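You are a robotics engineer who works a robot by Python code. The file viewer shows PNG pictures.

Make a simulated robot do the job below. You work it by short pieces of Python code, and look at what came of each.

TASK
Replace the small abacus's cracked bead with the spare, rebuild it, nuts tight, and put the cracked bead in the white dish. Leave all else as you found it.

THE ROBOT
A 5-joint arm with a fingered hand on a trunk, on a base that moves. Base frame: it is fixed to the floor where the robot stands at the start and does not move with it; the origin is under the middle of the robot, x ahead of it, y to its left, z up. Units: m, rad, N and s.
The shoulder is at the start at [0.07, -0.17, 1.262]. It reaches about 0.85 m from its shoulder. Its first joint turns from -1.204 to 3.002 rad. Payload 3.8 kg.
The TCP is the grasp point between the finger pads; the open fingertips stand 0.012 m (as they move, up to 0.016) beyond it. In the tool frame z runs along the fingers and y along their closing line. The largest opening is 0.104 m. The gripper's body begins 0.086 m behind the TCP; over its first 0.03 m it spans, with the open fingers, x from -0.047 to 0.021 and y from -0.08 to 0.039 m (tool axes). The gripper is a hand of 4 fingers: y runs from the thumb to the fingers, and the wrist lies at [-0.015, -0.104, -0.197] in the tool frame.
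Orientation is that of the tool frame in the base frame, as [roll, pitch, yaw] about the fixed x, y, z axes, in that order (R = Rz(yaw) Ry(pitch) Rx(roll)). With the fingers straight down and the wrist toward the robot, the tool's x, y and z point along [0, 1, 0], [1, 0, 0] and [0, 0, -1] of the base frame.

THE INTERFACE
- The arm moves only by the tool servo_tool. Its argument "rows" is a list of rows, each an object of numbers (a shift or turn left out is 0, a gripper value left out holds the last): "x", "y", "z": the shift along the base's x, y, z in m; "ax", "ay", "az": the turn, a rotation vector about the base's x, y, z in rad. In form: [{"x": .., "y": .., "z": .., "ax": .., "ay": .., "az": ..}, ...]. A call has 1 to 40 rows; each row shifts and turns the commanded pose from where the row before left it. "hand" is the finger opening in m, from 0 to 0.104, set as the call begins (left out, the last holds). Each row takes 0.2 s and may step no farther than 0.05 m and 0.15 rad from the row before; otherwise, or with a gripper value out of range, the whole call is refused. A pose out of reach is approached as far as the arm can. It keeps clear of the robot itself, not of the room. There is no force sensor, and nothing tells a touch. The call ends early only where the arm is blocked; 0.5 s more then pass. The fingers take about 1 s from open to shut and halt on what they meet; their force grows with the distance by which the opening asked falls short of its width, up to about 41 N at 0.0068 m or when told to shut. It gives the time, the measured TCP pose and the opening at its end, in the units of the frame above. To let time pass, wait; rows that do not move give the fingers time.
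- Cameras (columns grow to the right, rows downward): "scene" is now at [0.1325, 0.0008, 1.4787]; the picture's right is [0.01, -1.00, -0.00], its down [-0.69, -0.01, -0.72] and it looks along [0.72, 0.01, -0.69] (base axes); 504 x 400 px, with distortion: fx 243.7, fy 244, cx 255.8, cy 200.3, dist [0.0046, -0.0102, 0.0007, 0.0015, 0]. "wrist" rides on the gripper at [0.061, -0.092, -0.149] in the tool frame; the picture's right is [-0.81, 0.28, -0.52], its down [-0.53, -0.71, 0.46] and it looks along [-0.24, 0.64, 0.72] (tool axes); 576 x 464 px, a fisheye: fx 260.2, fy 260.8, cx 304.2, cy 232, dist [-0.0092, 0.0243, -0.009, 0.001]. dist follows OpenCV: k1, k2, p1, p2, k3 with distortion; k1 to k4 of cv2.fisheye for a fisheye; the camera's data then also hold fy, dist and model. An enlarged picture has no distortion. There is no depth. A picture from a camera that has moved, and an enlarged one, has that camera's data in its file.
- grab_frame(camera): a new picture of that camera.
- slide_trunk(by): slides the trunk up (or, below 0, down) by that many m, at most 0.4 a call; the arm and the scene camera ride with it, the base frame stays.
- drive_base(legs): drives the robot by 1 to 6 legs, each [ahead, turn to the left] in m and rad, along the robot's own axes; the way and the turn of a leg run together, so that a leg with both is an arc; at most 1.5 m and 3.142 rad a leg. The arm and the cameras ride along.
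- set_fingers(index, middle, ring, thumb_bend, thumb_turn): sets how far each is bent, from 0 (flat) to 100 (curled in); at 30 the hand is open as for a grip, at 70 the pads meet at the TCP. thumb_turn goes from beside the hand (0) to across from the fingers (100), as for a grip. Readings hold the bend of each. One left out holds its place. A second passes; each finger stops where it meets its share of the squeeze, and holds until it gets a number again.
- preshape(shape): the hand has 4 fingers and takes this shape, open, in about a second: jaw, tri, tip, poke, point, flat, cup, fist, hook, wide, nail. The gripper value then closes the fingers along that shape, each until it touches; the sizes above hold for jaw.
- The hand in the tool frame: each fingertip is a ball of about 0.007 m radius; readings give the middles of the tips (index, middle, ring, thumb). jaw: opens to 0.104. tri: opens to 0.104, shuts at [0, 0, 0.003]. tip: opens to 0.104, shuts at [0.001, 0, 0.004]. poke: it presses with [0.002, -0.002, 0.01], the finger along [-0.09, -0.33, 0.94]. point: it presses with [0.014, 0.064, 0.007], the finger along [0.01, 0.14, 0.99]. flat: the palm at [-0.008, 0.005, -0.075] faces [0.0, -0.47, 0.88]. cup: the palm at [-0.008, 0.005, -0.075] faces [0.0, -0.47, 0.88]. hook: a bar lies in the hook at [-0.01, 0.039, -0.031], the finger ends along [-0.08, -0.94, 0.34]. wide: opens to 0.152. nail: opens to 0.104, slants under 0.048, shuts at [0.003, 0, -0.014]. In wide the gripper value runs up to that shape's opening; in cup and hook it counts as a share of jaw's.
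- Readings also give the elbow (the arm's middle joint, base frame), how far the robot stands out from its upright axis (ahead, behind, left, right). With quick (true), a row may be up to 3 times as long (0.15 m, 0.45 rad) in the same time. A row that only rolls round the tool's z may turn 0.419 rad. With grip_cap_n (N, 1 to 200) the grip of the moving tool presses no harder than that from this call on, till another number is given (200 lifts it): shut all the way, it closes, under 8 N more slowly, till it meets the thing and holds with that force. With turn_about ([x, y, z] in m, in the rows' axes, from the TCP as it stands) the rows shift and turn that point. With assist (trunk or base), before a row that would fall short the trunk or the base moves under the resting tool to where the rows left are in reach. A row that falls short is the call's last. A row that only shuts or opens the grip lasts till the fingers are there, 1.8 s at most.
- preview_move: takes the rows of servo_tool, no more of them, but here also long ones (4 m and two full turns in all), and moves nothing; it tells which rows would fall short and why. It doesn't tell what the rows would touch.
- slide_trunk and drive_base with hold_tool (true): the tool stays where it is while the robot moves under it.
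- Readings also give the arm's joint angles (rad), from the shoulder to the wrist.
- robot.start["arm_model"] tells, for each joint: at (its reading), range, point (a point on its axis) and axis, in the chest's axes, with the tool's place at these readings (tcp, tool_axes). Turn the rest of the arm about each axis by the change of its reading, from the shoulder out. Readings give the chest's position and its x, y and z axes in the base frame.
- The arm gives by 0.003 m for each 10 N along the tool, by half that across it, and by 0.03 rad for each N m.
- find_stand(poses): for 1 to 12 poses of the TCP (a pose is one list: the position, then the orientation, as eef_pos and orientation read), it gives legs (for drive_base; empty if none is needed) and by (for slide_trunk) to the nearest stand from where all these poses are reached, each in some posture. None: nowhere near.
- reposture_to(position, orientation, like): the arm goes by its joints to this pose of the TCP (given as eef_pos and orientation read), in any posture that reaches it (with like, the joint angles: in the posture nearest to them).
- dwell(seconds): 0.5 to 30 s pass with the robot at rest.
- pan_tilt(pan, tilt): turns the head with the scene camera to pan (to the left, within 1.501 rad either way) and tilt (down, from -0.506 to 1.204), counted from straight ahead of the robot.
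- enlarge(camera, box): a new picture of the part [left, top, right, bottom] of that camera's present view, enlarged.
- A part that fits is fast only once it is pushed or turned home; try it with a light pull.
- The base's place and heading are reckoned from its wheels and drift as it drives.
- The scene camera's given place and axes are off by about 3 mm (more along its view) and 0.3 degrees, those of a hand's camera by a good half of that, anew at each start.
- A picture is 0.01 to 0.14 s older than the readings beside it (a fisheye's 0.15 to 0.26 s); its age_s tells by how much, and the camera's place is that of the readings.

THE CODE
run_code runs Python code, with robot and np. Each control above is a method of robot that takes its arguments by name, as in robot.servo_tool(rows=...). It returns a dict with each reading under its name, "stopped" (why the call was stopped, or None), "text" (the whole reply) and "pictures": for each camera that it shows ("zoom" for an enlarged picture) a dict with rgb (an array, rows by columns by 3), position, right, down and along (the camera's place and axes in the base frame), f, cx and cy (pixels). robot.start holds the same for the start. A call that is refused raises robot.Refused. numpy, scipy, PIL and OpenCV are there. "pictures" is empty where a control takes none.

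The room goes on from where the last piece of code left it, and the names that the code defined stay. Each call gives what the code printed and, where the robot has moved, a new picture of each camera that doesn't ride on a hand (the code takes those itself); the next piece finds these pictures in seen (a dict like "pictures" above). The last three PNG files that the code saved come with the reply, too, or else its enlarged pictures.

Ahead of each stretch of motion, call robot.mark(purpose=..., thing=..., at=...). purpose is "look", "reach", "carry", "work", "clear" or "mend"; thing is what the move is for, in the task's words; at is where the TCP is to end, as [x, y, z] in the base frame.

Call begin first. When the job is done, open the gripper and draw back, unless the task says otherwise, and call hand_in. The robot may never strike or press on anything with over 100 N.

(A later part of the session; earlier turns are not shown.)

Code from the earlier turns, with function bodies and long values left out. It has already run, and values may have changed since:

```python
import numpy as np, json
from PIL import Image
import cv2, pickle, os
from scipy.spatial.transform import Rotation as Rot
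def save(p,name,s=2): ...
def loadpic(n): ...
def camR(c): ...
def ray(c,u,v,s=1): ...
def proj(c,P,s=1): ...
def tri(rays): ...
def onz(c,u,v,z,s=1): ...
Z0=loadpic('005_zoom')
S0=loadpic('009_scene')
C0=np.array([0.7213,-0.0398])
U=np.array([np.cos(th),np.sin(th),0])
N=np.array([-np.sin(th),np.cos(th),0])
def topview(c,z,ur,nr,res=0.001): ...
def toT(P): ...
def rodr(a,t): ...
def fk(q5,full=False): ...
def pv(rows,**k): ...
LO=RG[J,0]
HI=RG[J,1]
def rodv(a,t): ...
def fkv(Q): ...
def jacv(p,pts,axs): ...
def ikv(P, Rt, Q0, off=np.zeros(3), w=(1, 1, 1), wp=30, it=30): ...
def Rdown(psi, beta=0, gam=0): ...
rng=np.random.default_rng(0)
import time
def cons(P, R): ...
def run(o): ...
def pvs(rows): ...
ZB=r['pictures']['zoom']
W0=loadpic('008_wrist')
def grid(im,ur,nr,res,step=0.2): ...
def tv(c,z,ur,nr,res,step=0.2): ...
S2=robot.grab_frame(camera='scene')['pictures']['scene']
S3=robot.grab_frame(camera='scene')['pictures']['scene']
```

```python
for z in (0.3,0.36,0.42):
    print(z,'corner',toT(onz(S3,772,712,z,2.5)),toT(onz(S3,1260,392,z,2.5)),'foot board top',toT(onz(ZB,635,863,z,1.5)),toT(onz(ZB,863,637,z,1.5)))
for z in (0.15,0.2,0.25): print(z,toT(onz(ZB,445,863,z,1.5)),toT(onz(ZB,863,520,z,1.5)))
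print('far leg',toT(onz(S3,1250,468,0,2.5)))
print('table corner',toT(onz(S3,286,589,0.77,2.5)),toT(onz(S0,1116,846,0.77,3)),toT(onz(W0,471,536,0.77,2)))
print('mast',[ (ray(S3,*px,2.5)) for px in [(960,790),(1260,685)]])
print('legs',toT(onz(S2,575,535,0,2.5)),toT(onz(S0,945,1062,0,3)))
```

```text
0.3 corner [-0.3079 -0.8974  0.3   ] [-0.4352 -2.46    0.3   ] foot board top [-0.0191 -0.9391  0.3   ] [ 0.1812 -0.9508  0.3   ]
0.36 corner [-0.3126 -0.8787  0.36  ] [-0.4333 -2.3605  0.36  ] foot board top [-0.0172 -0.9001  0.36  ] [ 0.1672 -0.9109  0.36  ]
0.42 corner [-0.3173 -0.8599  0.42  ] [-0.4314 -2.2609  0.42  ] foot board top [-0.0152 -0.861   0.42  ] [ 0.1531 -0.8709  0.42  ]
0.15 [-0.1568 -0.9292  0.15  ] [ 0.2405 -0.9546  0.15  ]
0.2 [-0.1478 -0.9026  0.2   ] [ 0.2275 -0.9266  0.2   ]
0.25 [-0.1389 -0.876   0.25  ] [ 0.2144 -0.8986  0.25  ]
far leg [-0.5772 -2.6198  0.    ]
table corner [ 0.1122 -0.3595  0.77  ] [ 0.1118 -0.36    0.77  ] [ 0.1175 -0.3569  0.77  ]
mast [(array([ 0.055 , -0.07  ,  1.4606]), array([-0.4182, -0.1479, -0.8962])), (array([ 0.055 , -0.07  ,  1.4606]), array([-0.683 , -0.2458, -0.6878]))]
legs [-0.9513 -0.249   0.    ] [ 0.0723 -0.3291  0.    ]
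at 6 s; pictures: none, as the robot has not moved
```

```python
HN=np.arctan2(N[1],N[0])
def T2B(u,n,z=0): return np.array([C0[0],C0[1],0])+u*U+n*N+np.array([0,0,z])
def tochest(P,st):
    # P in table coords, st=(u,n,h) h = heading left of N
    du,dn=P[0]-st[0],P[1]-st[1]; h=st[2]
    return np.array([-du*np.sin(h)+dn*np.cos(h),-du*np.cos(h)-dn*np.sin(h)])
def inlim(q,m=0.08): return ((q>LO+m)&(q<HI-m)).all(-1)
ZS_=np.arange(-0.53,-0.2,0.01)
# stroke table on a grid (branch 0 only)
gx=np.arange(0.1,0.62,0.01); gy=np.arange(-0.7,-0.15,0.01)
GG=np.array(np.meshgrid(gx,gy,ZS_[:22:2],indexing='ij')).reshape(3,-1).T
psis=np.radians(np.arange(-180,180,7.5))
OK=np.zeros((len(GG),len(psis)),bool)
t=time.time()
for i,ps in enumerate(psis):
    mn=np.full(len(GG),9.); mx=-mn.copy()
    for b in np.radians([-11,-5,0,5,11]):
        for g in np.radians([-2,2]):
            e,q=cons(GG,np.broadcast_to(Rdown(ps,b,g),(len(GG),3,3)))[0]
            ok=inlim(q); mn[ok]=np.minimum(mn[ok],e[ok]); mx[ok]=np.maximum(mx[ok],e[ok])
    OK[:,i]=(mn<0)&(mx>0)
c=np.zeros(len(GG)); best=c.copy()
for i in range(2*len(psis)):
    c=np.where(OK[:,i%len(psis)],c+1,0); best=np.maximum(best,c)
STK=(best*7.5).reshape(len(gx),len(gy),-1)
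SM=STK.max(2)
print(time.time()-t)
print('      ',' '.join(f'{int(round(-y*100)):3d}' for y in gy[::-2]))
for i in range(len(gx))[::-2]: print(f'{gx[i]:.2f}  ',' '.join(f'{int(v):3d}' for v in SM[i,::-2]))
```

```text
47.83920979499817
        16  18  20  22  24  26  28  30  32  34  36  38  40  42  44  46  48  50  52  54  56  58  60  62  64  66  68  70
0.61     0   0   0   0   0   0   0   0   0   0   0   0   0   0   0   0   0   0   0   0   0   0   0   0   0   0   0   0
0.59     0   0   0   0   0   0   0   0   0   0   0   0   0   0   0   0   0   0   0   0   0   0   0   0   0   0   0   0
0.57     0   0   0   0   0   0   0   0   0   0   0   0  22   7  15   0   7   0   0   0   0   0   0   0   0   0   0   0
0.55     0   0   0   0   0   0   0   0   0   0  15  30  37  37  37  30  30  15   7   0   0   0   0   0   0   0   0   0
0.53     0   0   0   0   0   0   0   0   0  15  22  30  30  30  30  37  37  37  30  15  15   7   0   0   0   0   0   0
0.51     0   0   0   0   0   0   0   0  15  30  37  37  37  37  37  37  37  37  37  37  37  37  22   0   0   0   0   0
0.49     0   0   0   0   0   0   0   7  37  37  37  37  37  37  37  37  37  37  37  37  37  37  30  37   7   0   0   0
0.47     0   0   0   0   0   0   0  37  37  37  37  37  45  45  45  45  37  45  37  37  37  37  37  37  37  15   7   0
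0.45     0   0   0   0   0   0  30  37  37  45  45  52  52  52  52  45  52  45  45  45  37  37  37  37  37  37  30   7
0.43     0   0   7   0   0  15  37  60  52  60  60  82  75  67  67  60  52  52  52  45  45  45  45  45  45  37  37  37
0.41     0   0   7   0   0  30  97  90  82  97  75  82  67  67  60  67  60  60  52  52  45  45  45  45  45  45  37  37
0.39     0   0   7   0   7  97 105  82 127  75 112  60  82  97  60  52  60  60  52  52  52  52  45  45  45  45  37  37
0.37     0   0  15   0  75  90  75  75  90  60  82  52  60  75  52  52  52  52  52  52  52  52  52  45  45  45  37  37
0.35     0   0  30  45  82  82  60 112  75  60  45  97  45  60  75  82  82  82  82  52  52  52  52  52  45  45  37  45
0.33     0   0  30  60  52  52 105  97  52  97  52  82  97  45  75  75  82  82  75  75  67  60  52  52  45  45  45  45
0.31     7   0  67  60  52  90  90  60 120  75 120  67  97 105  82  90  82  82  75  75  67  45  75  60  52  45  45  45
0.29    15   7  67  60  82  75  45  82  97  75  97  67  90 105  82  82  82  82  82  75  90  82  75  60  52  60  45  45
0.27    15  45  90  67  37  37  75  82  52  75  60  75  67  90  75  82  90  82  82  97  90  75  67  75  67  45  60  45
0.25    15  67  22  30  30  45  52  45  37  45  37  37  37  37  37  37  37  45  52  90  82  82  75  82  60  67  52  60
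0.23    15  37  22  30  37  37  37  30  37  37  37  37  37  37  37  37  37  37  37  45  45  97  90  75  82  67  60  60
0.21     7  22  22  30  37  37  37  30  37  30  37  30  15  22  22  30  37  37  37  45  45  45  45  75  82  75  67  67
0.19     7  22  30  30  30  37  30  30  37  15   0   0   0   0   7  15  15  30  30  37  45  45  45  45  45  67  67  67
0.17     7  15  15  15  30  37  22   0   0   0   0   0   0   0   0   0   7  15  22  30  37  37  45  45  45  82  75  67
0.15     0   0   7   0   0   0   0   0   0   0   0   0   0   0   0   0   0   7   7  15  45  37  45  45  45  45  67  67
0.13     0   0   0   0   0   0   0   0   0   0   0   0   0   0   0   0   0   0   0   7  22  37  45  45  45  45  45  67
0.11     0   0   0   0   0   0   0   0   0   0   0   0   0   0   0   0   0   0   0   0   7  37  37  37  37  37  45  82
at 6 s; pictures: none, as the robot has not moved
```

```python
def zsol(xy,R,zr=np.arange(-0.70,-0.15,0.005),br=0):
    P=np.c_[np.tile(xy,(len(zr),1)),zr]
    e,q=cons(P,np.broadcast_to(R,(len(P),3,3)))[br]
    ok=inlim(q); out=[]
    for i in np.where((e[:-1]*e[1:]<0)&ok[:-1]&ok[1:]&(np.abs(np.diff(q,axis=0)).max(1)<0.5))[0]:
        f=e[i]/(e[i]-e[i+1]); out.append((zr[i]+f*(zr[1]-zr[0]),q[i]+f*(q[i+1]-q[i])))
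    return out
def stk(xy):
    i=int(round((xy[0]-gx[0])/0.01)); j=int(round((xy[1]-gy[0])/0.01))
    if not(1<=i<len(gx)-1 and 1<=j<len(gy)-1): return 0
    return np.median(SM[i-1:i+2,j-1:j+2])
rows=[]
for u in np.arange(-0.36,-0.13,0.03):
  for n in np.arange(-0.56,-0.40,0.03):
    if np.hypot(u-0.072,n+0.329)<0.335: continue
    for h in np.radians(np.arange(0,50,5)):
        st=(u,n,h)
        a=stk(tochest((-0.0925,0),st)); b=stk(tochest((0.0925,0),st))
        if min(a,b)<65: continue
        bar=zsol(tochest((0,0),st),Rdown(-h))
        fr=[(d,round(s[0],2)) for d in (-20,0,20) for s in zsol(tochest((-0.045,0),st),Rdown(-h-np.pi/2+np.radians(d),np.radians(32)))]
        bk=[(d,round(s[0],2)) for d in (-20,0,20) for s in zsol(tochest((-0.045,0),st),Rdown(-h+np.pi/2+np.radians(d),np.radians(32)))]
        print(f'{u:.2f} {n:.2f} {np.degrees(h):.0f} L{a:.0f} R{b:.0f} bar',[round(float(s[0]),2) for s in bar],'front',[(d,float(z)) for d,z in fr],'back',[(d,float(z)) for d,z in bk])
print(Rdown(-np.pi/2,np.radians(32)))
```

```text
-0.36 -0.56 35 L82 R68 bar [-0.51] front [] back [(-20, -0.27)]
-0.36 -0.53 35 L82 R75 bar [-0.55] front [] back []
-0.36 -0.50 25 L75 R75 bar [-0.49] front [] back [(-20, -0.31)]
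-0.36 -0.50 30 L82 R82 bar [-0.54] front [] back []
-0.36 -0.47 25 L90 R75 bar [-0.52] front [] back []
-0.36 -0.44 20 L90 R82 bar [-0.51] front [] back []
-0.36 -0.41 15 L68 R82 bar [-0.49] front [] back []
-0.33 -0.56 35 L75 R68 bar [-0.51] front [] back [(-20, -0.29)]
-0.33 -0.56 40 L82 R75 bar [-0.55] front [] back [(-20, -0.31)]
-0.33 -0.53 30 L82 R68 bar [-0.5] front [] back [(-20, -0.31)]
-0.33 -0.53 35 L82 R68 bar [-0.54] front [] back []
-0.33 -0.50 30 L90 R82 bar [-0.53] front [] back []
-0.33 -0.47 25 L82 R82 bar [-0.51] front [] back []
-0.33 -0.44 10 L90 R68 bar [-0.41] front [] back [(-20, -0.26), (0, -0.25)]
-0.33 -0.44 20 L82 R82 bar [-0.49] front [] back []
-0.33 -0.41 15 L68 R90 bar [-0.47] front [] back []
-0.30 -0.56 35 L82 R75 bar [-0.5] front [] back [(-20, -0.3)]
-0.30 -0.56 40 L82 R75 bar [-0.54] front [] back [(-20, -0.33)]
-0.30 -0.53 35 L82 R82 bar [-0.53] front [] back [(-20, -0.35)]
-0.30 -0.50 30 L82 R82 bar [-0.51] front [] back [(-20, -0.35)]
-0.30 -0.47 15 L90 R68 bar [-0.42] front [] back [(-20, -0.26), (0, -0.24)]
-0.30 -0.47 20 L68 R82 bar [-0.45] front [] back [(-20, -0.32)]
-0.30 -0.47 25 L68 R90 bar [-0.49] front [] back [(-20, -0.36)]
-0.30 -0.44 15 L82 R82 bar [-0.43] front [] back [(-20, -0.31), (0, -0.3)]
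-0.30 -0.41 10 L90 R75 bar [-0.41] front [] back [(-20, -0.3), (0, -0.28)]
-0.30 -0.41 15 L90 R98 bar [-0.45] front [] back [(-20, -0.35)]
-0.27 -0.56 30 L68 R75 bar [-0.45] front [] back [(-20, -0.27), (0, -0.23)]
-0.27 -0.56 40 L82 R75 bar [-0.52] front [] back [(-20, -0.34)]
-0.27 -0.53 25 L75 R68 bar [-0.44] front [] back [(-20, -0.27), (0, -0.24)]
-0.27 -0.53 35 L75 R75 bar [-0.51] front [] back [(-20, -0.35)]
-0.27 -0.50 20 L82 R68 bar [-0.42] front [] back [(-20, -0.27), (0, -0.23)]
-0.27 -0.50 25 L68 R75 bar [-0.45] front [] back [(-20, -0.32), (0, -0.29)]
-0.27 -0.47 20 L75 R82 bar [-0.43] front [] back [(-20, -0.31), (0, -0.29)]
-0.27 -0.44 15 L82 R75 bar [-0.41] front [] back [(-20, -0.3), (0, -0.27)]
-0.27 -0.44 20 L75 R98 bar [-0.44] front [] back [(-20, -0.35)]
-0.27 -0.41 10 L82 R75 bar [-0.39] front [] back [(-20, -0.28), (0, -0.24)]
-0.27 -0.41 15 L75 R90 bar [-0.42] front [] back [(-20, -0.34), (0, -0.32)]
-0.27 -0.41 20 L90 R82 bar [-0.48] front [] back [(-20, -0.37)]
-0.24 -0.56 30 L68 R68 bar [-0.44] front [] back [(-20, -0.27), (0, -0.22)]
-0.24 -0.53 30 L68 R75 bar [-0.45] front [] back [(-20, -0.32), (0, -0.28)]
-0.24 -0.50 25 L75 R82 bar [-0.43] front [] back [(-20, -0.31), (0, -0.28)]
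-0.24 -0.47 25 L68 R98 bar [-0.44] front [] back [(-20, -0.35), (0, -0.32)]
-0.21 -0.56 30 L68 R75 bar [] front [] back [(-20, -0.26), (0, -0.2), (20, -0.2)]
-0.21 -0.53 30 L82 R82 bar [-0.43] front [] back [(-20, -0.31), (0, -0.27)]
-0.18 -0.56 35 L68 R75 bar [] front [] back [(-20, -0.3), (0, -0.26)]
[[ 0.848   0.      0.5299]
 [ 0.     -1.      0.    ]
 [ 0.5299  0.     -0.848 ]]
at 6 s; pictures: none, as the robot has not moved
```

```python
robot.mark(purpose='reach',thing='spare bead',at=[0.098,0.399,0.785])
r=robot.preshape(shape='tip'); print(r['text'])
r=robot.servo_tool(rows=[{}],hand=0.046); print(r['text']); print(r['pictures'].keys())
robot.mark(purpose='look',thing='fingers',at=[0.4709,-0.3889,0.9034])
robot.pan_tilt(pan=-0.7,tilt=0.85)
W1=robot.grab_frame(camera='wrist')['pictures']['wrist']; save(W1,'a.png',2)
S4=robot.grab_frame(camera='scene')['pictures']['scene']
c=proj(S4,[0.45,-0.39,0.96])[0]; print(c)
ZH=robot.enlarge(camera='scene',box=[int(c[0]-50),int(c[1]-45),int(c[0]+50),int(c[1]+35)])['pictures']['zoom']; save(ZH,'b.png',2.5)
```

```text
time: 6.9
eef_pos: [0.4708, -0.389, 0.9034]
orientation: [3.141, 0.0, 1.57]
opening: 0.103
shape: tip
bend: [31.0, 92.0, 93.0, 30.0, 97.0]
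fingertips: [[0.0015, 0.0567, 0.0027], [-0.0093, -0.0041, -0.0446], [-0.0252, -0.0071, -0.053], [0.0004, -0.0586, 0.0016]]
joint angles: [-0.925, 2.11, 0.0, 1.911, 0.0, -0.34, 2.11]
elbow: [0.224, -0.4619, 1.3448]
trunk travel left (down, up): [-0.714, 0.226]
robot x, y, heading: [0.0028, -0.0006, -0.002]
stands out: [0.538, 0.272, 0.309, 0.536]
chest position: [-0.0003, 0.0002, 1.2602]
chest axes: [[1.0, 0.0, 0.0], [0.0, 1.0, 0.0003], [0.0, -0.0003, 1.0]]
head pan, tilt: [-1.501, 0.998]
time: 8.3
eef_pos: [0.4708, -0.3889, 0.9034]
orientation: [3.141, 0.0, 1.57]
opening: 0.0442
shape: tip
bend: [52.0, 93.0, 95.0, 53.0, 100.0]
fingertips: [[0.0002, 0.0298, 0.0037], [-0.0087, -0.0036, -0.0474], [-0.0251, -0.0074, -0.0554], [0.0001, -0.0315, 0.003]]
joint angles: [-0.925, 2.11, 0.0, 1.911, 0.0, -0.34, 2.11]
elbow: [0.224, -0.4619, 1.3448]
joints allow a turn about the tool's z of: [0.0, 0.0]
trunk travel left (down, up): [-0.714, 0.226]
robot x, y, heading: [0.0028, -0.0006, -0.002]
stands out: [0.523, 0.272, 0.309, 0.536]
chest position: [-0.0003, 0.0001, 1.2602]
chest axes: [[1.0, 0.0, 0.0], [0.0, 1.0, 0.0003], [0.0, -0.0003, 1.0]]
head pan, tilt: [-1.501, 0.998]
dict_keys([])
[269.9751 192.2888]
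at 10 s; pictures: scene, a.png, b.png
```

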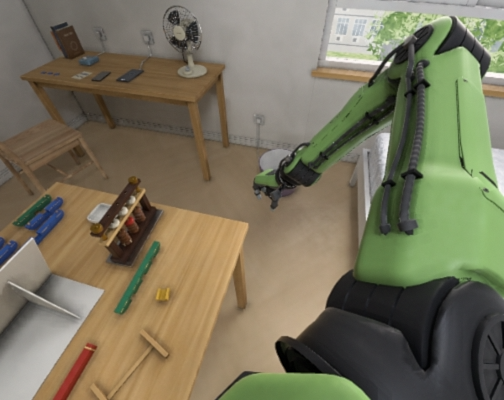

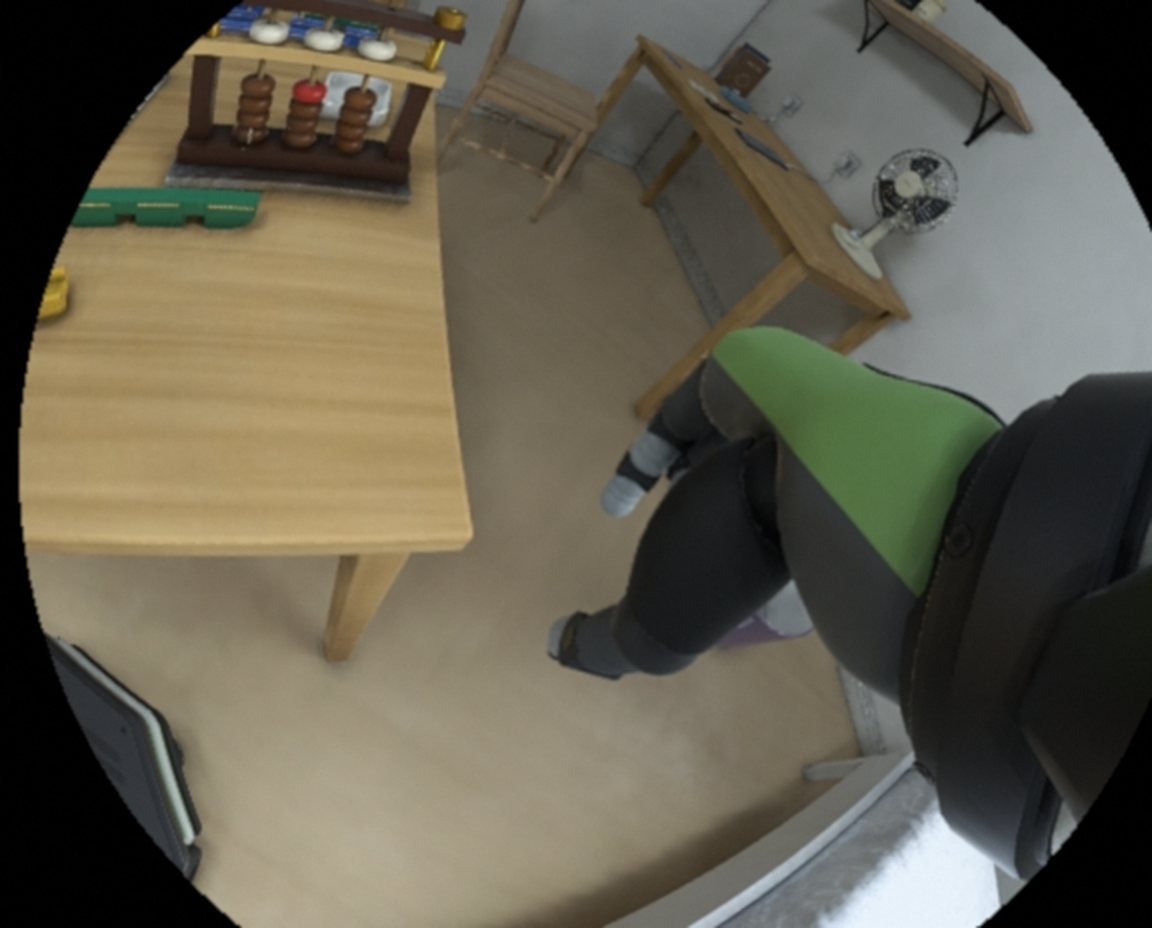

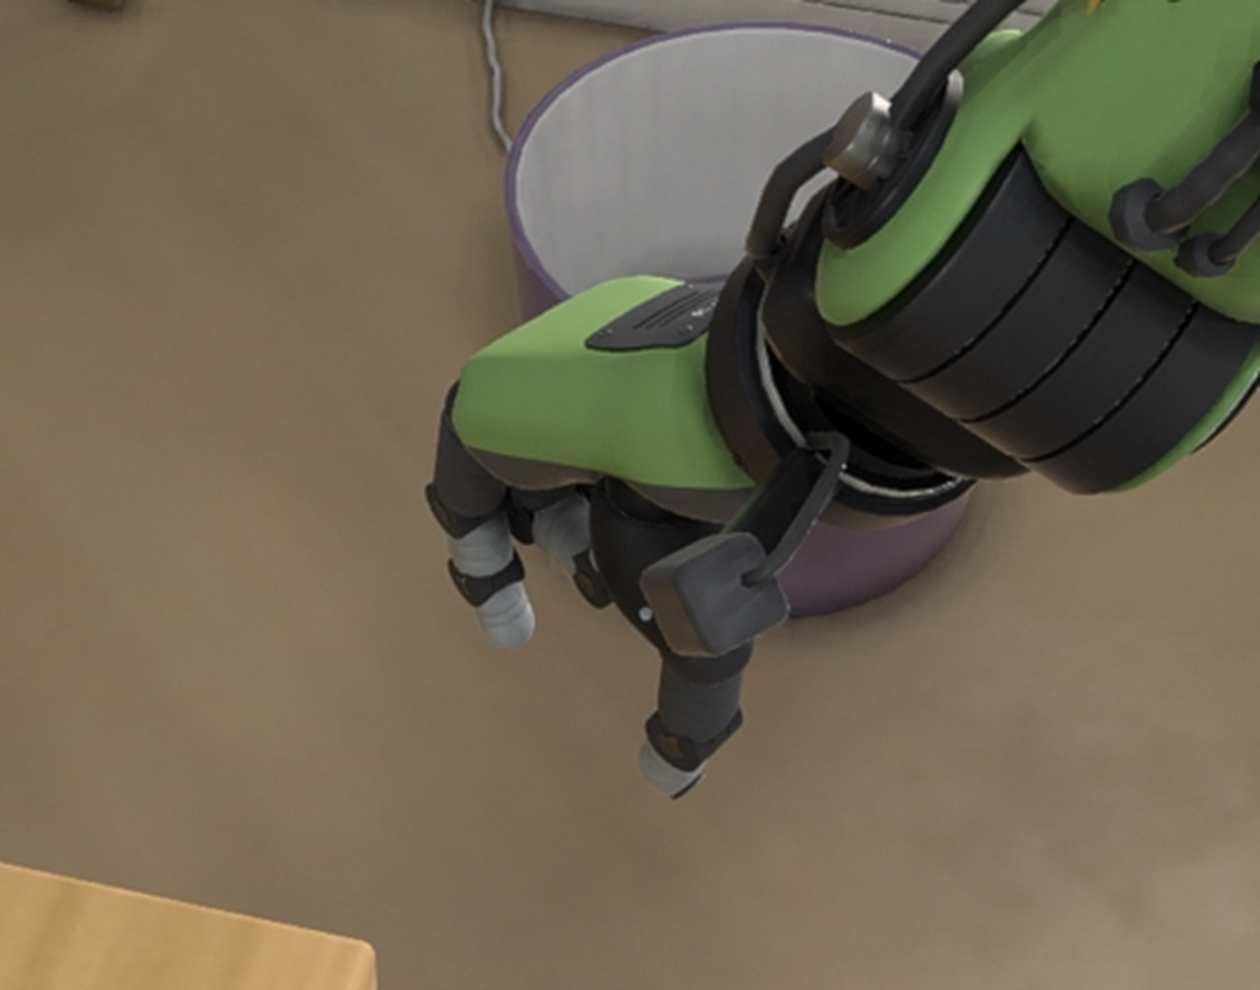

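```python
ZF=robot.enlarge(camera='wrist',box=[250,160,430,350])['pictures']['zoom']; 
def poseof(r):
    return np.array(r['eef_pos']),Rot.from_euler('xyz',r['orientation']).as_matrix()
pe,Re=poseof(r)
def overlay(c,pts,s=2,col=(255,0,0),im=None,rad=3):
    if im is None: im=np.array(Image.fromarray(c['rgb']).resize((int(c['rgb'].shape[1]*s),int(c['rgb'].shape[0]*s)),Image.LANCZOS))
    for p in proj(c,np.array(pts),s):
        if np.isfinite(p).all() and np.abs(p).max()<1e4: cv2.circle(im,(int(round(p[0])),int(round(p[1]))),rad,col,-1)
    return im
tips=np.array(r['fingertips'])
Image.fromarray(overlay(ZF,pe+tips@Re.T,2)).save('a.png')
ZH2=robot.enlarge(camera='scene',box=[245,175,295,215])['pictures']['zoom']
Image.fromarray(overlay(ZH2,pe+tips@Re.T,2.5)).save('b.png')
```

```text
at 10 s; pictures: a.png, b.png
```

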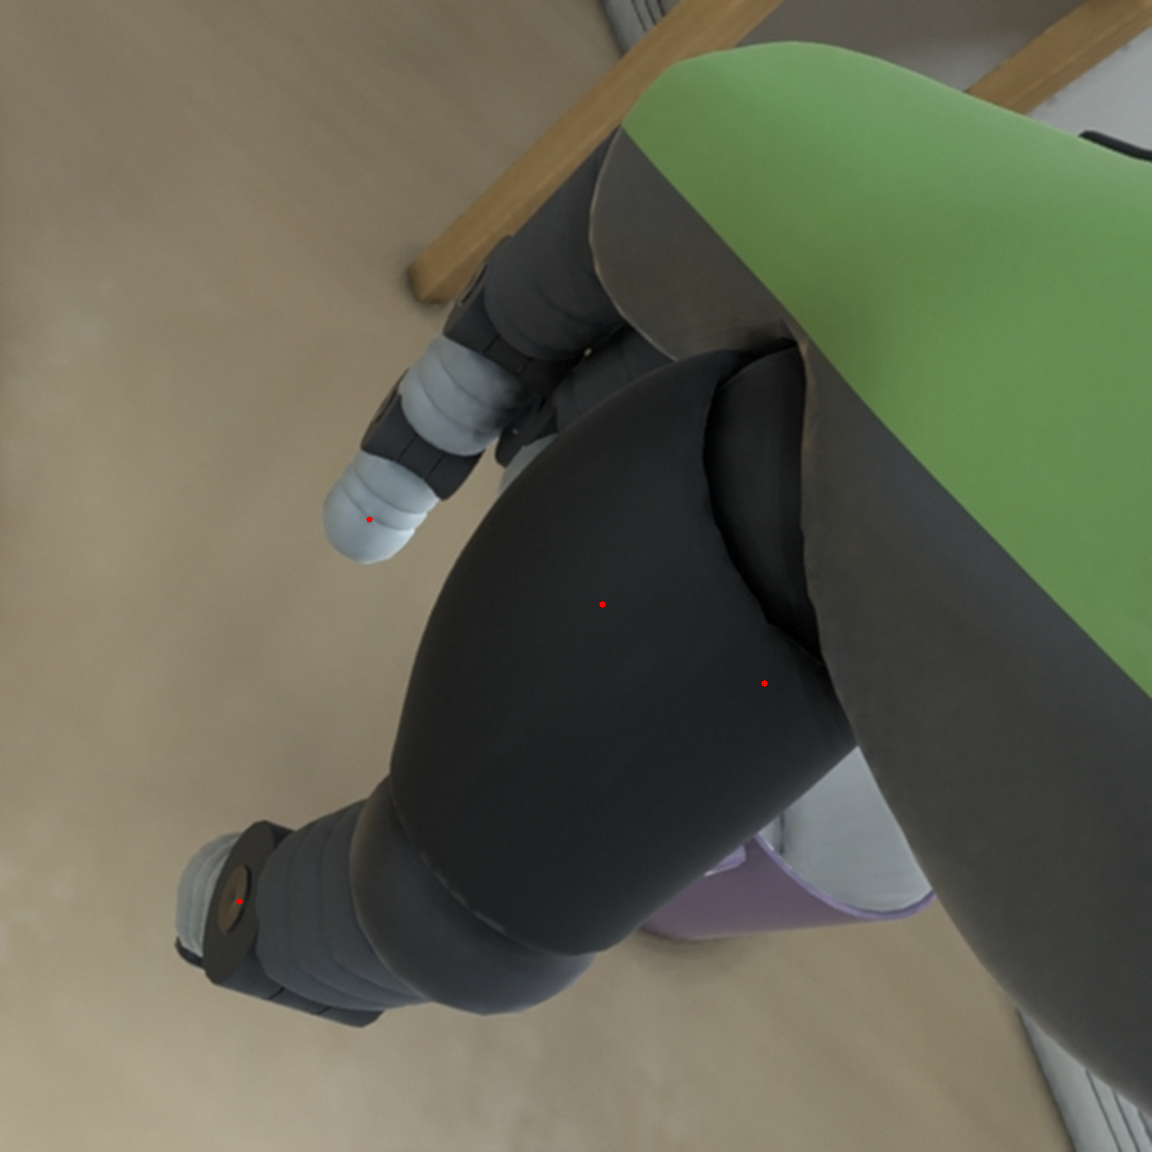

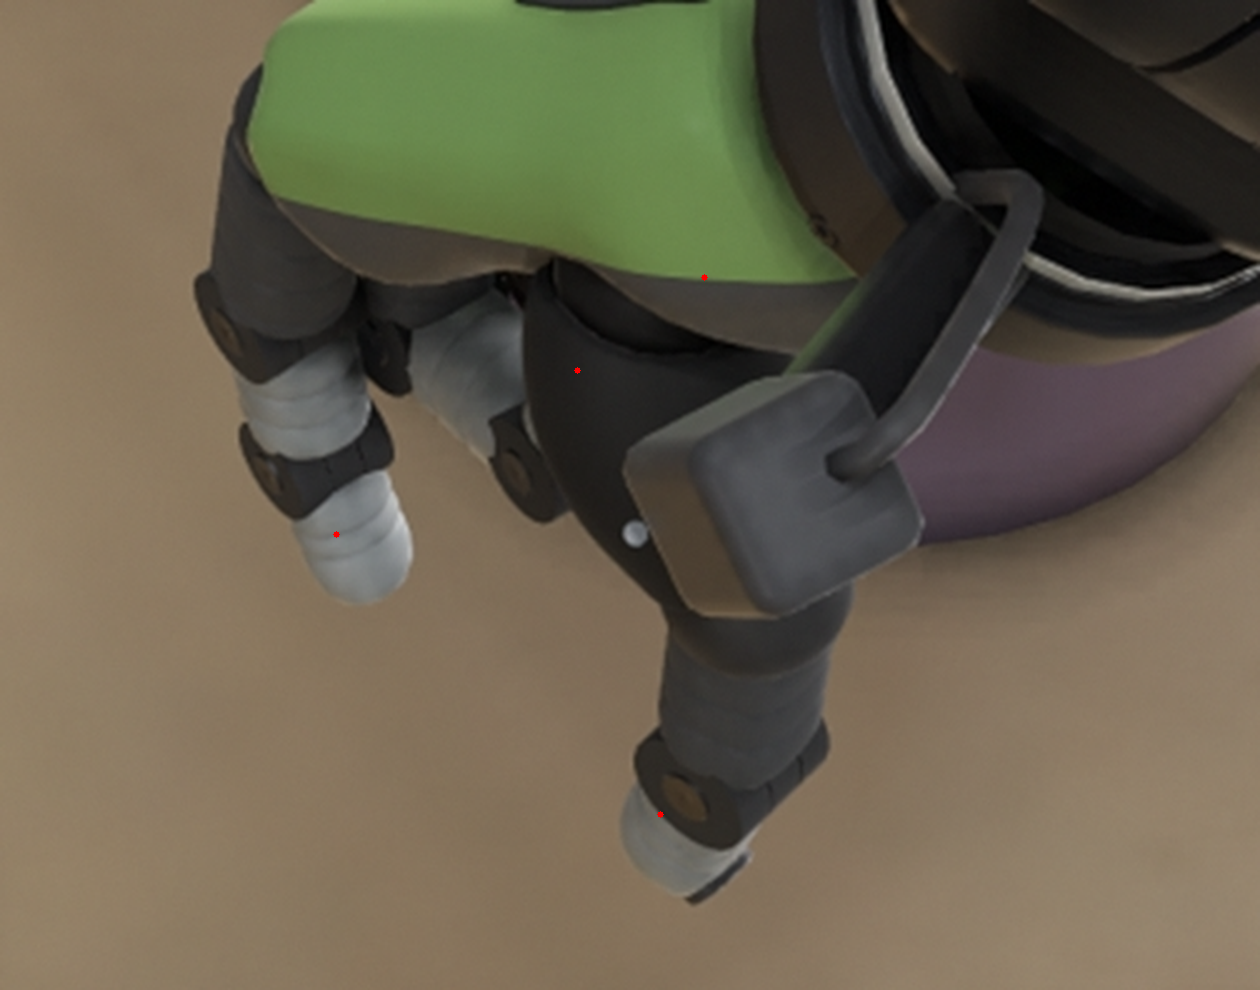

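```python
off=np.array([362,553])-proj(ZH2,pe+Re@tips[0],2.5)[0]; print(off)
def tool(P): return Re.T@(P-pe)
for k,(a,b) in {'iPIP':((472,285),(222,333)),'iDIP':((385,410),(265,470)),'tIP':((233,898),(684,797)),'palm corner':((622,128),(268,192)),'notch':((795,335),(560,255)),'nail':((185,955),(697,900))}.items():
    p,e=tri([ray(ZF,*a,2),ray(ZH2,*(np.array(b)-off),2.5)]); print(k,tool(p),np.round(e[0]*1000,1))
def onx(c,px,s,x):
    o,d=ray(c,*px,s); o=tool(o); d=Re.T@d; return o+d*(x-o[0])/d[0]
for k,px,x in [('mDIP',(515,470),0.0),('mPIP',(380,350),0.001),('tMCP',(760,625),0.0),('tbase',(650,330),0.0),('iMCP',(300,120),0.01),('wrist',(900,150),-0.015)]:
    print(k,onx(ZH2,np.array(px)-off,2.5,x))
for k,px,x in [('tMCP',(475,885),0.0),('tmid',(620,680),0.0),('tbase',(790,500),0.0),('iprox',(560,270),0.005)]: print(k,onx(ZF,px,2,x))
print(ZF['f'],ZH2['f'])
```

```text
[26.3909 19.3081]
iPIP [ 0.0123  0.0426 -0.0345] 0.0
iDIP [ 0.0077  0.0401 -0.0078] 0.5
tIP [ 0.0102 -0.0407 -0.0202] 0.2
palm corner [ 0.021   0.0231 -0.079 ] 0.0
notch [ 0.0187 -0.0241 -0.1036] 0.1
nail [ 0.0034 -0.0383  0.007 ] 0.7
mDIP [ 0.      0.002  -0.0347]
mPIP [ 0.001   0.0259 -0.0372]
tMCP [ 0.     -0.0407 -0.0435]
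tbase [ 0.     -0.0196 -0.0759]
iMCP [ 0.01    0.0304 -0.0783]
wrist [-0.015  -0.0412 -0.111 ]
tMCP [ 0.     -0.0412 -0.0493]
tmid [ 0.     -0.0254 -0.0653]
tbase [ 0.     -0.0148 -0.0842]
iprox [ 0.005   0.0445 -0.0436]
684.5 2412.4
at 10 s; pictures: none, as the robot has not moved
```

```python
for k,px,z in [('postL FL',(437,966),0.801),('postL FR',(498,932),0.801),('postL BL',(380,915),0.801),('postR FL',(1020,606),0.801),('postR FR',(1070,573),0.801),('postR BL',(962,562),0.801),
  ('base FL',(440,1015),0.801),('base BL',(334,900),0.801),('base FR',(1114,592),0.801),('plate FL',(487,1137),0.779),('plate BL',(268,903),0.779),('plate FR',(1180,684),0.779),
  ('mid FL',(411,728),0.890),('mid BL',(340,655),0.890),('mid FR',(1131,305),0.890),('top FL',(405,588),0.932),('top BL',(332,517),0.932),('top FR',(1152,166),0.932),
  ('h1',(603,421),0.932),('h2',(763,332),0.932),('h3',(914,248),0.932),('nutL',(426,483),0.9435),('nutR',(1069,128),0.9435),
  ('green FR',(938,1052),0.795),('green BR',(890,1003),0.795)]:
    print(k,toT(onz(Z0,*px,z,3)))
sc=lambda P:np.dot(P-Z0['position'],Z0['along'])/Z0['f']/3
print('nut dia',(490-363)*sc(np.array([0.663,0.032,0.944])),'white',(671-534)*sc(np.array([0.692,-0.005,0.897])),'brown',(663-533)*sc(np.array([0.692,-0.005,0.85])),'stud',(460-403)*sc(np.array([0.663,0.032,0.9])),'hole',(621-586)*sc(np.array([0.692,-0.005,0.932])),'rod',(613-596)*sc(np.array([0.692,-0.005,0.865])))
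c=proj(S4,[0.72,-0.04,0.86])[0]
Z4=robot.enlarge(camera='scene',box=[int(c[0]-55),int(c[1]-50),int(c[0]+55),int(c[1]+45)])['pictures']['zoom']; save(Z4,'a.png',2.5)
Z5=robot.enlarge(camera='wrist',box=[95,20,175,90])['pictures']['zoom']; save(Z5,'b.png',2)
```

```text
postL FL [-0.1052 -0.0127  0.801 ]
postL FR [-0.0881 -0.0138  0.801 ]
postL BL [-0.1066  0.0074  0.801 ]
postR FL [ 0.0793 -0.0149  0.801 ]
postR FR [ 0.0974 -0.0146  0.801 ]
postR BL [0.0784 0.0055 0.801 ]
base FL [-0.113  -0.0242  0.801 ]
base BL [-0.1125  0.0177  0.801 ]
base FR [ 0.1015 -0.0264  0.801 ]
plate FL [-0.1159 -0.045   0.779 ]
plate BL [-0.1161  0.0415  0.779 ]
plate FR [ 0.1082 -0.0468  0.779 ]
mid FL [-0.1107 -0.0139  0.89  ]
mid BL [-0.1102  0.0124  0.89  ]
mid FR [ 0.1052 -0.0149  0.89  ]
top FL [-0.1098 -0.0125  0.932 ]
top BL [-0.1095  0.0134  0.932 ]
top FR [ 0.1068 -0.0136  0.932 ]
h1 [-0.0468  0.0002  0.932 ]
h2 [-0.0012  0.      0.932 ]
h3 [ 0.044  -0.0002  0.932 ]
nutL [-0.0947 -0.0002  0.9435]
nutR [ 0.0908 -0.0009  0.9435]
green FR [-0.0276 -0.0998  0.795 ]
green BR [-0.0269 -0.0828  0.795 ]
nut dia 0.026409811633813705 white 0.030495522224062713 brown 0.030101600132516143 stud 0.01233111487493788 hole 0.007557406548506431 rod 0.0038877735630279938
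at 10 s; pictures: a.png, b.png
```

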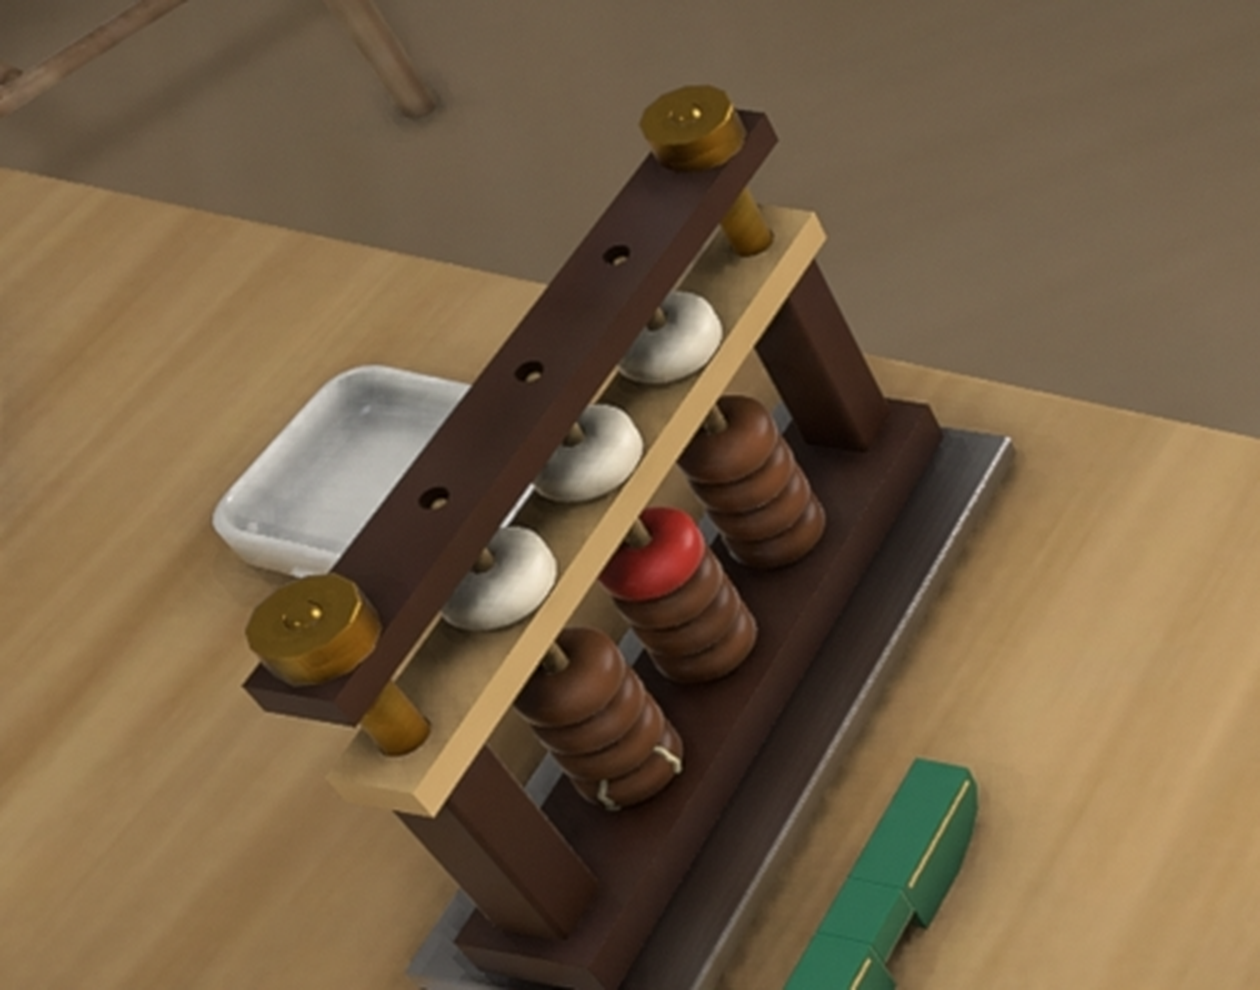

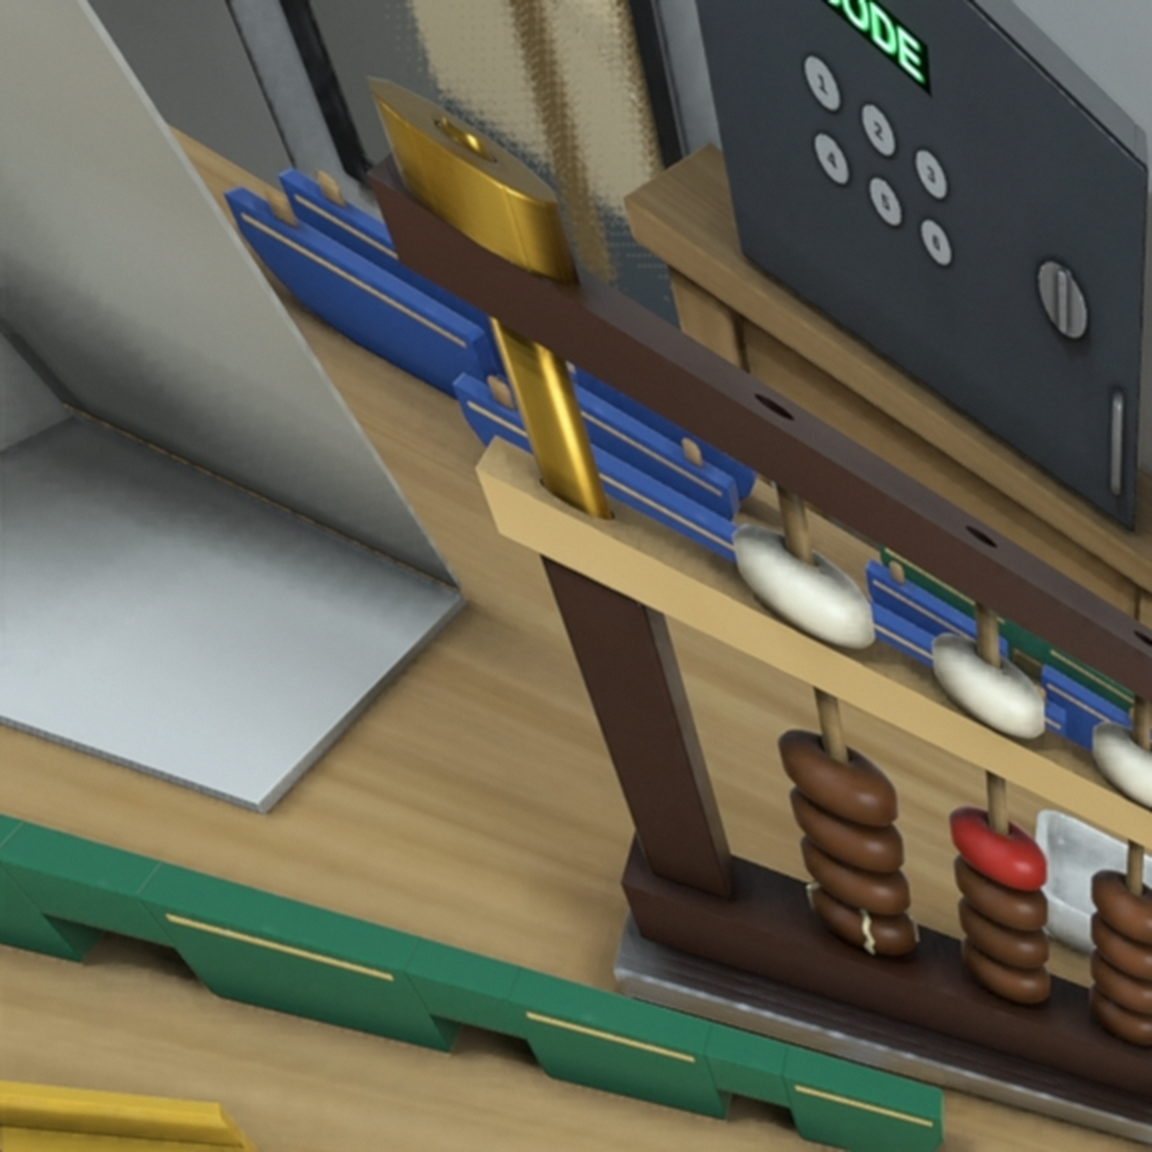

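```python
def hand_spheres(yt):
    # capsule model (tool frame) for tip middles at +-yt
    d=0.030-yt
    ch=[[((0,yt,0.004),.007),((0,0.040-0.75*d,-0.009+0.3*d),.0085),((0.003,0.043-0.35*d,-0.035),.010),((0.008,0.028,-0.077),.012)],
        [((0,-yt-0.001,0.003),.008),((0,-0.041+0.85*d,-0.020+0.1*d),.010),((0,-0.041+0.55*d,-0.048),.0125),((0,-0.027+0.3*d,-0.068),.019),((0,-0.018,-0.09),.018)],
        [((-0.009,-0.004,-0.047),.007),((-0.009,0.002,-0.033),.009),((-0.010,0.026,-0.036),.0105),((-0.011,0.03,-0.078),.012)],
        [((-0.025,-0.007,-0.055),.007),((-0.027,-0.001,-0.04),.009),((-0.03,0.022,-0.042),.0105),((-0.032,0.026,-0.08),.013)],
        [((0.006,0.02,-0.088),.015),((0.003,-0.045,-0.128),.018)],[((-0.032,0.02,-0.088),.015),((-0.03,-0.045,-0.128),.018)],[((-0.013,0.02,-0.088),.016),((-0.013,-0.045,-0.128),.022)],
        [((-0.015,-0.065,-0.145),.042),((-0.015,-0.104,-0.197),.05)],[((0.02,-0.075,-0.155),.012),((0.063,-0.098,-0.157),.02)]]
    out=[]
    for ci,c in enumerate(ch):
        for (a,ra),(b,rb) in zip(c[:-1],c[1:]):
            for t in np.linspace(0,1,6): out.append([*(np.array(a)*(1-t)+np.array(b)*t),ra*(1-t)+rb*t,ci])
    return np.array(out)
def sd_box(P,c,h):
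    d=np.abs(P-c)-h; return np.linalg.norm(np.maximum(d,0),axis=-1)+np.minimum(d.max(-1),0)
def sd_cyl(P,u,n,z0,z1,r):
    d=np.stack([np.hypot(P[...,0]-u,P[...,1]-n)-r,np.abs(P[...,2]-(z0+z1)/2)-(z1-z0)/2],-1)
    return np.linalg.norm(np.maximum(d,0),axis=-1)+np.minimum(d.max(-1),0)
def scene_sd(P):
    o={'postL':sd_box(P,np.array([-0.0925,0,0.837]),np.array([0.009,0.01,0.04])),'studL':sd_cyl(P,-0.0925,0,0.87,0.945,0.006),
       'stackM':sd_cyl(P,0,0,0.797,0.85,0.0155),'rodM':sd_cyl(P,0,0,0.8,0.928,0.0025),'rodL':sd_cyl(P,-0.045,0,0.8,0.928,0.0025),
       'stackR':sd_cyl(P,0.045,0,0.797,0.85,0.0155),'rodR':sd_cyl(P,0.045,0,0.8,0.928,0.0025),'studR':sd_cyl(P,0.0925,0,0.8,0.945,0.01),
       'base':sd_box(P,np.array([0,0,0.786]),np.array([0.108,0.021,0.011])),'table':P[...,2]-0.776,'green':sd_box(P,np.array([-0.135,-0.088,0.782]),np.array([0.115,0.012,0.015]))}
    return o
def Rtab(psi,beta,gam=0): return Rdown(psi,beta,gam)   # in the (u,n,z) frame: psi = heading of tool y from +u
def clear(psi,beta,d,zb,gap=0.002,lat=0,verbose=False,gam=0):
    yt=np.sqrt(0.022**2-d**2)+gap
    S=hand_spheres(yt); R=Rtab(psi,beta,gam)
    fwd=R[:,2].copy(); fwd[2]=0; fwd/=np.linalg.norm(fwd)
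    c=np.array([-0.045,0,zb+0.0015])-d*fwd+lat*R[:,1]
    P=c+(S[:,:3]-[0,0,0.0035])@R.T
    o={k:(v-S[:,3]) for k,v in scene_sd(P).items()}
    o['base']=o['base'][(S[:,2]<-0.005)]
    m={k:round(float(v.min())*1000,1) for k,v in o.items()}
    return m
for name,p0 in (('front',0),('back',np.pi)):
  for b in (30,40,50,60):
    for d in (0,0.004,0.008,0.011):
        best=max(((min(clear(p0+np.radians(t),np.radians(b),d,0.8035).values()),t) for t in range(-40,41,3)))
        m=clear(p0+np.radians(best[1]),np.radians(b),d,0.8035)
        print(name,b,d,best,{k:v for k,v in m.items() if v<6})
```

```text
front 30 0 (-9.8, -7) {'postL': -9.7, 'stackM': -9.8, 'rodM': 3.2}
front 30 0.004 (-8.3, -4) {'postL': -6.5, 'stackM': -8.3, 'rodM': 4.7}
front 30 0.008 (-4.6, -4) {'postL': -2.6, 'stackM': -4.6}
front 30 0.011 (-1.6, -7) {'postL': -1.6, 'stackM': 0.2}
front 40 0 (-8.9, -7) {'postL': -8.9, 'stackM': -8.6, 'rodM': 4.4}
front 40 0.004 (-5.8, -7) {'postL': -5.8, 'stackM': -5.2}
front 40 0.008 (-2.7, -7) {'postL': -2.7, 'stackM': -1.4}
front 40 0.011 (0.4, -7) {'postL': 0.4, 'stackM': 1.5}
front 50 0 (-7.5, -7) {'postL': -6.9, 'stackM': -7.5, 'rodM': 5.5, 'base': 5.3}
front 50 0.004 (-4.6, -7) {'postL': -4.6, 'stackM': -4.0, 'base': 5.3}
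front 50 0.008 (-1.3, -7) {'postL': -1.3, 'stackM': -0.3, 'base': 5.2}
front 50 0.011 (1.5, -7) {'postL': 1.5, 'stackM': 2.6, 'base': 5.2}
front 60 0 (-6.6, -7) {'postL': -6.1, 'stackM': -6.6, 'base': 3.9, 'green': 1.5}
front 60 0.004 (-3.2, -7) {'postL': -3.2, 'stackM': -3.2, 'base': 3.9, 'green': 0.3}
front 60 0.008 (-1.4, -4) {'postL': 1.3, 'stackM': -1.4, 'base': 3.9, 'green': -1.2}
front 60 0.011 (-2.1, -1) {'postL': 5.6, 'stackM': -0.6, 'base': 3.9, 'green': -2.1}
back 30 0 (-9.6, 2) {'postL': -8.6, 'stackM': -9.6, 'rodM': 3.4}
back 30 0.004 (-7.0, 2) {'postL': -7.0, 'stackM': -6.3}
back 30 0.008 (-4.3, 2) {'postL': -4.3, 'stackM': -2.5}
back 30 0.011 (-1.3, -1) {'postL': 0.0, 'stackM': -1.3}
back 40 0 (-7.6, 2) {'postL': -7.3, 'stackM': -7.6, 'rodM': 5.4}
back 40 0.004 (-5.6, 2) {'postL': -5.6, 'stackM': -4.7}
back 40 0.008 (-2.8, -1) {'postL': -1.7, 'stackM': -2.8}
back 40 0.011 (0.2, -1) {'postL': 1.1, 'stackM': 0.2}
back 50 0 (-7.1, 2) {'postL': -7.1, 'stackM': -6.5, 'base': 5.3}
back 50 0.004 (-5.2, -1) {'postL': -4.1, 'stackM': -5.2, 'base': 5.3}
back 50 0.008 (-2.0, -1) {'postL': -0.7, 'stackM': -2.0, 'base': 5.2}
back 50 0.011 (1.0, -1) {'postL': 2.2, 'stackM': 1.0, 'base': 5.2}
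back 60 0 (-5.9, 2) {'postL': -5.9, 'stackM': -5.9, 'base': 3.9}
back 60 0.004 (-4.7, -1) {'postL': -3.3, 'stackM': -4.7, 'base': 3.9}
back 60 0.008 (-1.5, -1) {'postL': 0.2, 'stackM': -1.5, 'base': 3.9}
back 60 0.011 (1.3, -1) {'postL': 3.0, 'stackM': 1.3, 'base': 3.9}
at 10 s; pictures: none, as the robot has not moved
```

```python
for u in np.arange(-0.55,-0.2,0.05):
  for n in (-0.54,-0.48,-0.42):
    if np.hypot(u-0.072,n+0.329)<0.335: continue
    for h in np.radians(np.arange(-50,45,10)):
        st=(u,n,h)
        fr=zsol(tochest((-0.045,-0.011),st),Rdown(-h-np.pi/2+np.radians(-7),np.radians(50)))
        bk=zsol(tochest((-0.045,0.011),st),Rdown(-h+np.pi/2,np.radians(50)))
        if not fr and not bk: continue
        bar=zsol(tochest((0,0),st),Rdown(-h))
        print(f'{u:.2f} {n:.2f} {np.degrees(h):.0f}',tochest((-0.045,0),st).round(2),'front',[(round(float(s[0]),2),s[1].round(2).tolist()) for s in fr],'back',[(round(float(s[0]),2)) for s in bk],'bar',[round(float(s[0]),2) for s in bar])
```

```text
-0.25 -0.48 30 [ 0.31 -0.42] front [] back [-0.24] bar [-0.49]
at 10 s; pictures: none, as the robot has not moved
```

```python
Q=rng.uniform(LO+0.05,HI-0.05,(1500000,5))
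p,R,pts,axs=fkv(Q)
bet=np.arctan2(R[:,2,0],-R[:,2,2])
m=(np.abs(R[:,2,1])<0.08)&(np.abs(bet-np.radians(50))<0.1)
def plotmap(pm,Qm,psi,name='a.png'):
    tiles=[]
    for (z0,z1) in [(-0.7,-0.55),(-0.55,-0.45),(-0.45,-0.35),(-0.35,-0.25),(-0.25,-0.15),(-0.15,0.0)]:
        im=np.full((520,520,3),255,np.uint8)
        f=lambda x,y:(int((0.3-y)*430),int((0.95-x)*430))
        for g in np.arange(-1,1,0.1):
            cv2.line(im,f(g,-1),f(g,1),(220,220,220) if abs(g)>0.01 else (0,0,0),1); cv2.line(im,f(-1,g),f(1,g),(220,220,220) if abs(g)>0.01 else (0,0,0),1)
        k=np.where((pm[:,2]>z0)&(pm[:,2]<z1))[0]
        for i in k:
            col=cv2.applyColorMap(np.uint8([[np.clip((Qm[i,1]+0.4)/3*255,0,255)]]),cv2.COLORMAP_JET)[0,0][::-1].tolist()
            cv2.arrowedLine(im,f(*pm[i,:2]),f(pm[i,0]+0.035*np.cos(psi[i]),pm[i,1]+0.035*np.sin(psi[i])),col,1,cv2.LINE_AA,tipLength=0.3)
        cv2.putText(im,f'{z0}..{z1}',(5,15),0,0.6,(0,0,0),1); tiles.append(im)
    Image.fromarray(np.vstack([np.hstack(tiles[:3]),np.hstack(tiles[3:])])).save(name)
print(m.sum())
plotmap(p[m],Q[m],np.arctan2(R[m,1,2],R[m,0,2]))
```

```text
3147
at 10 s; pictures: a.png
```

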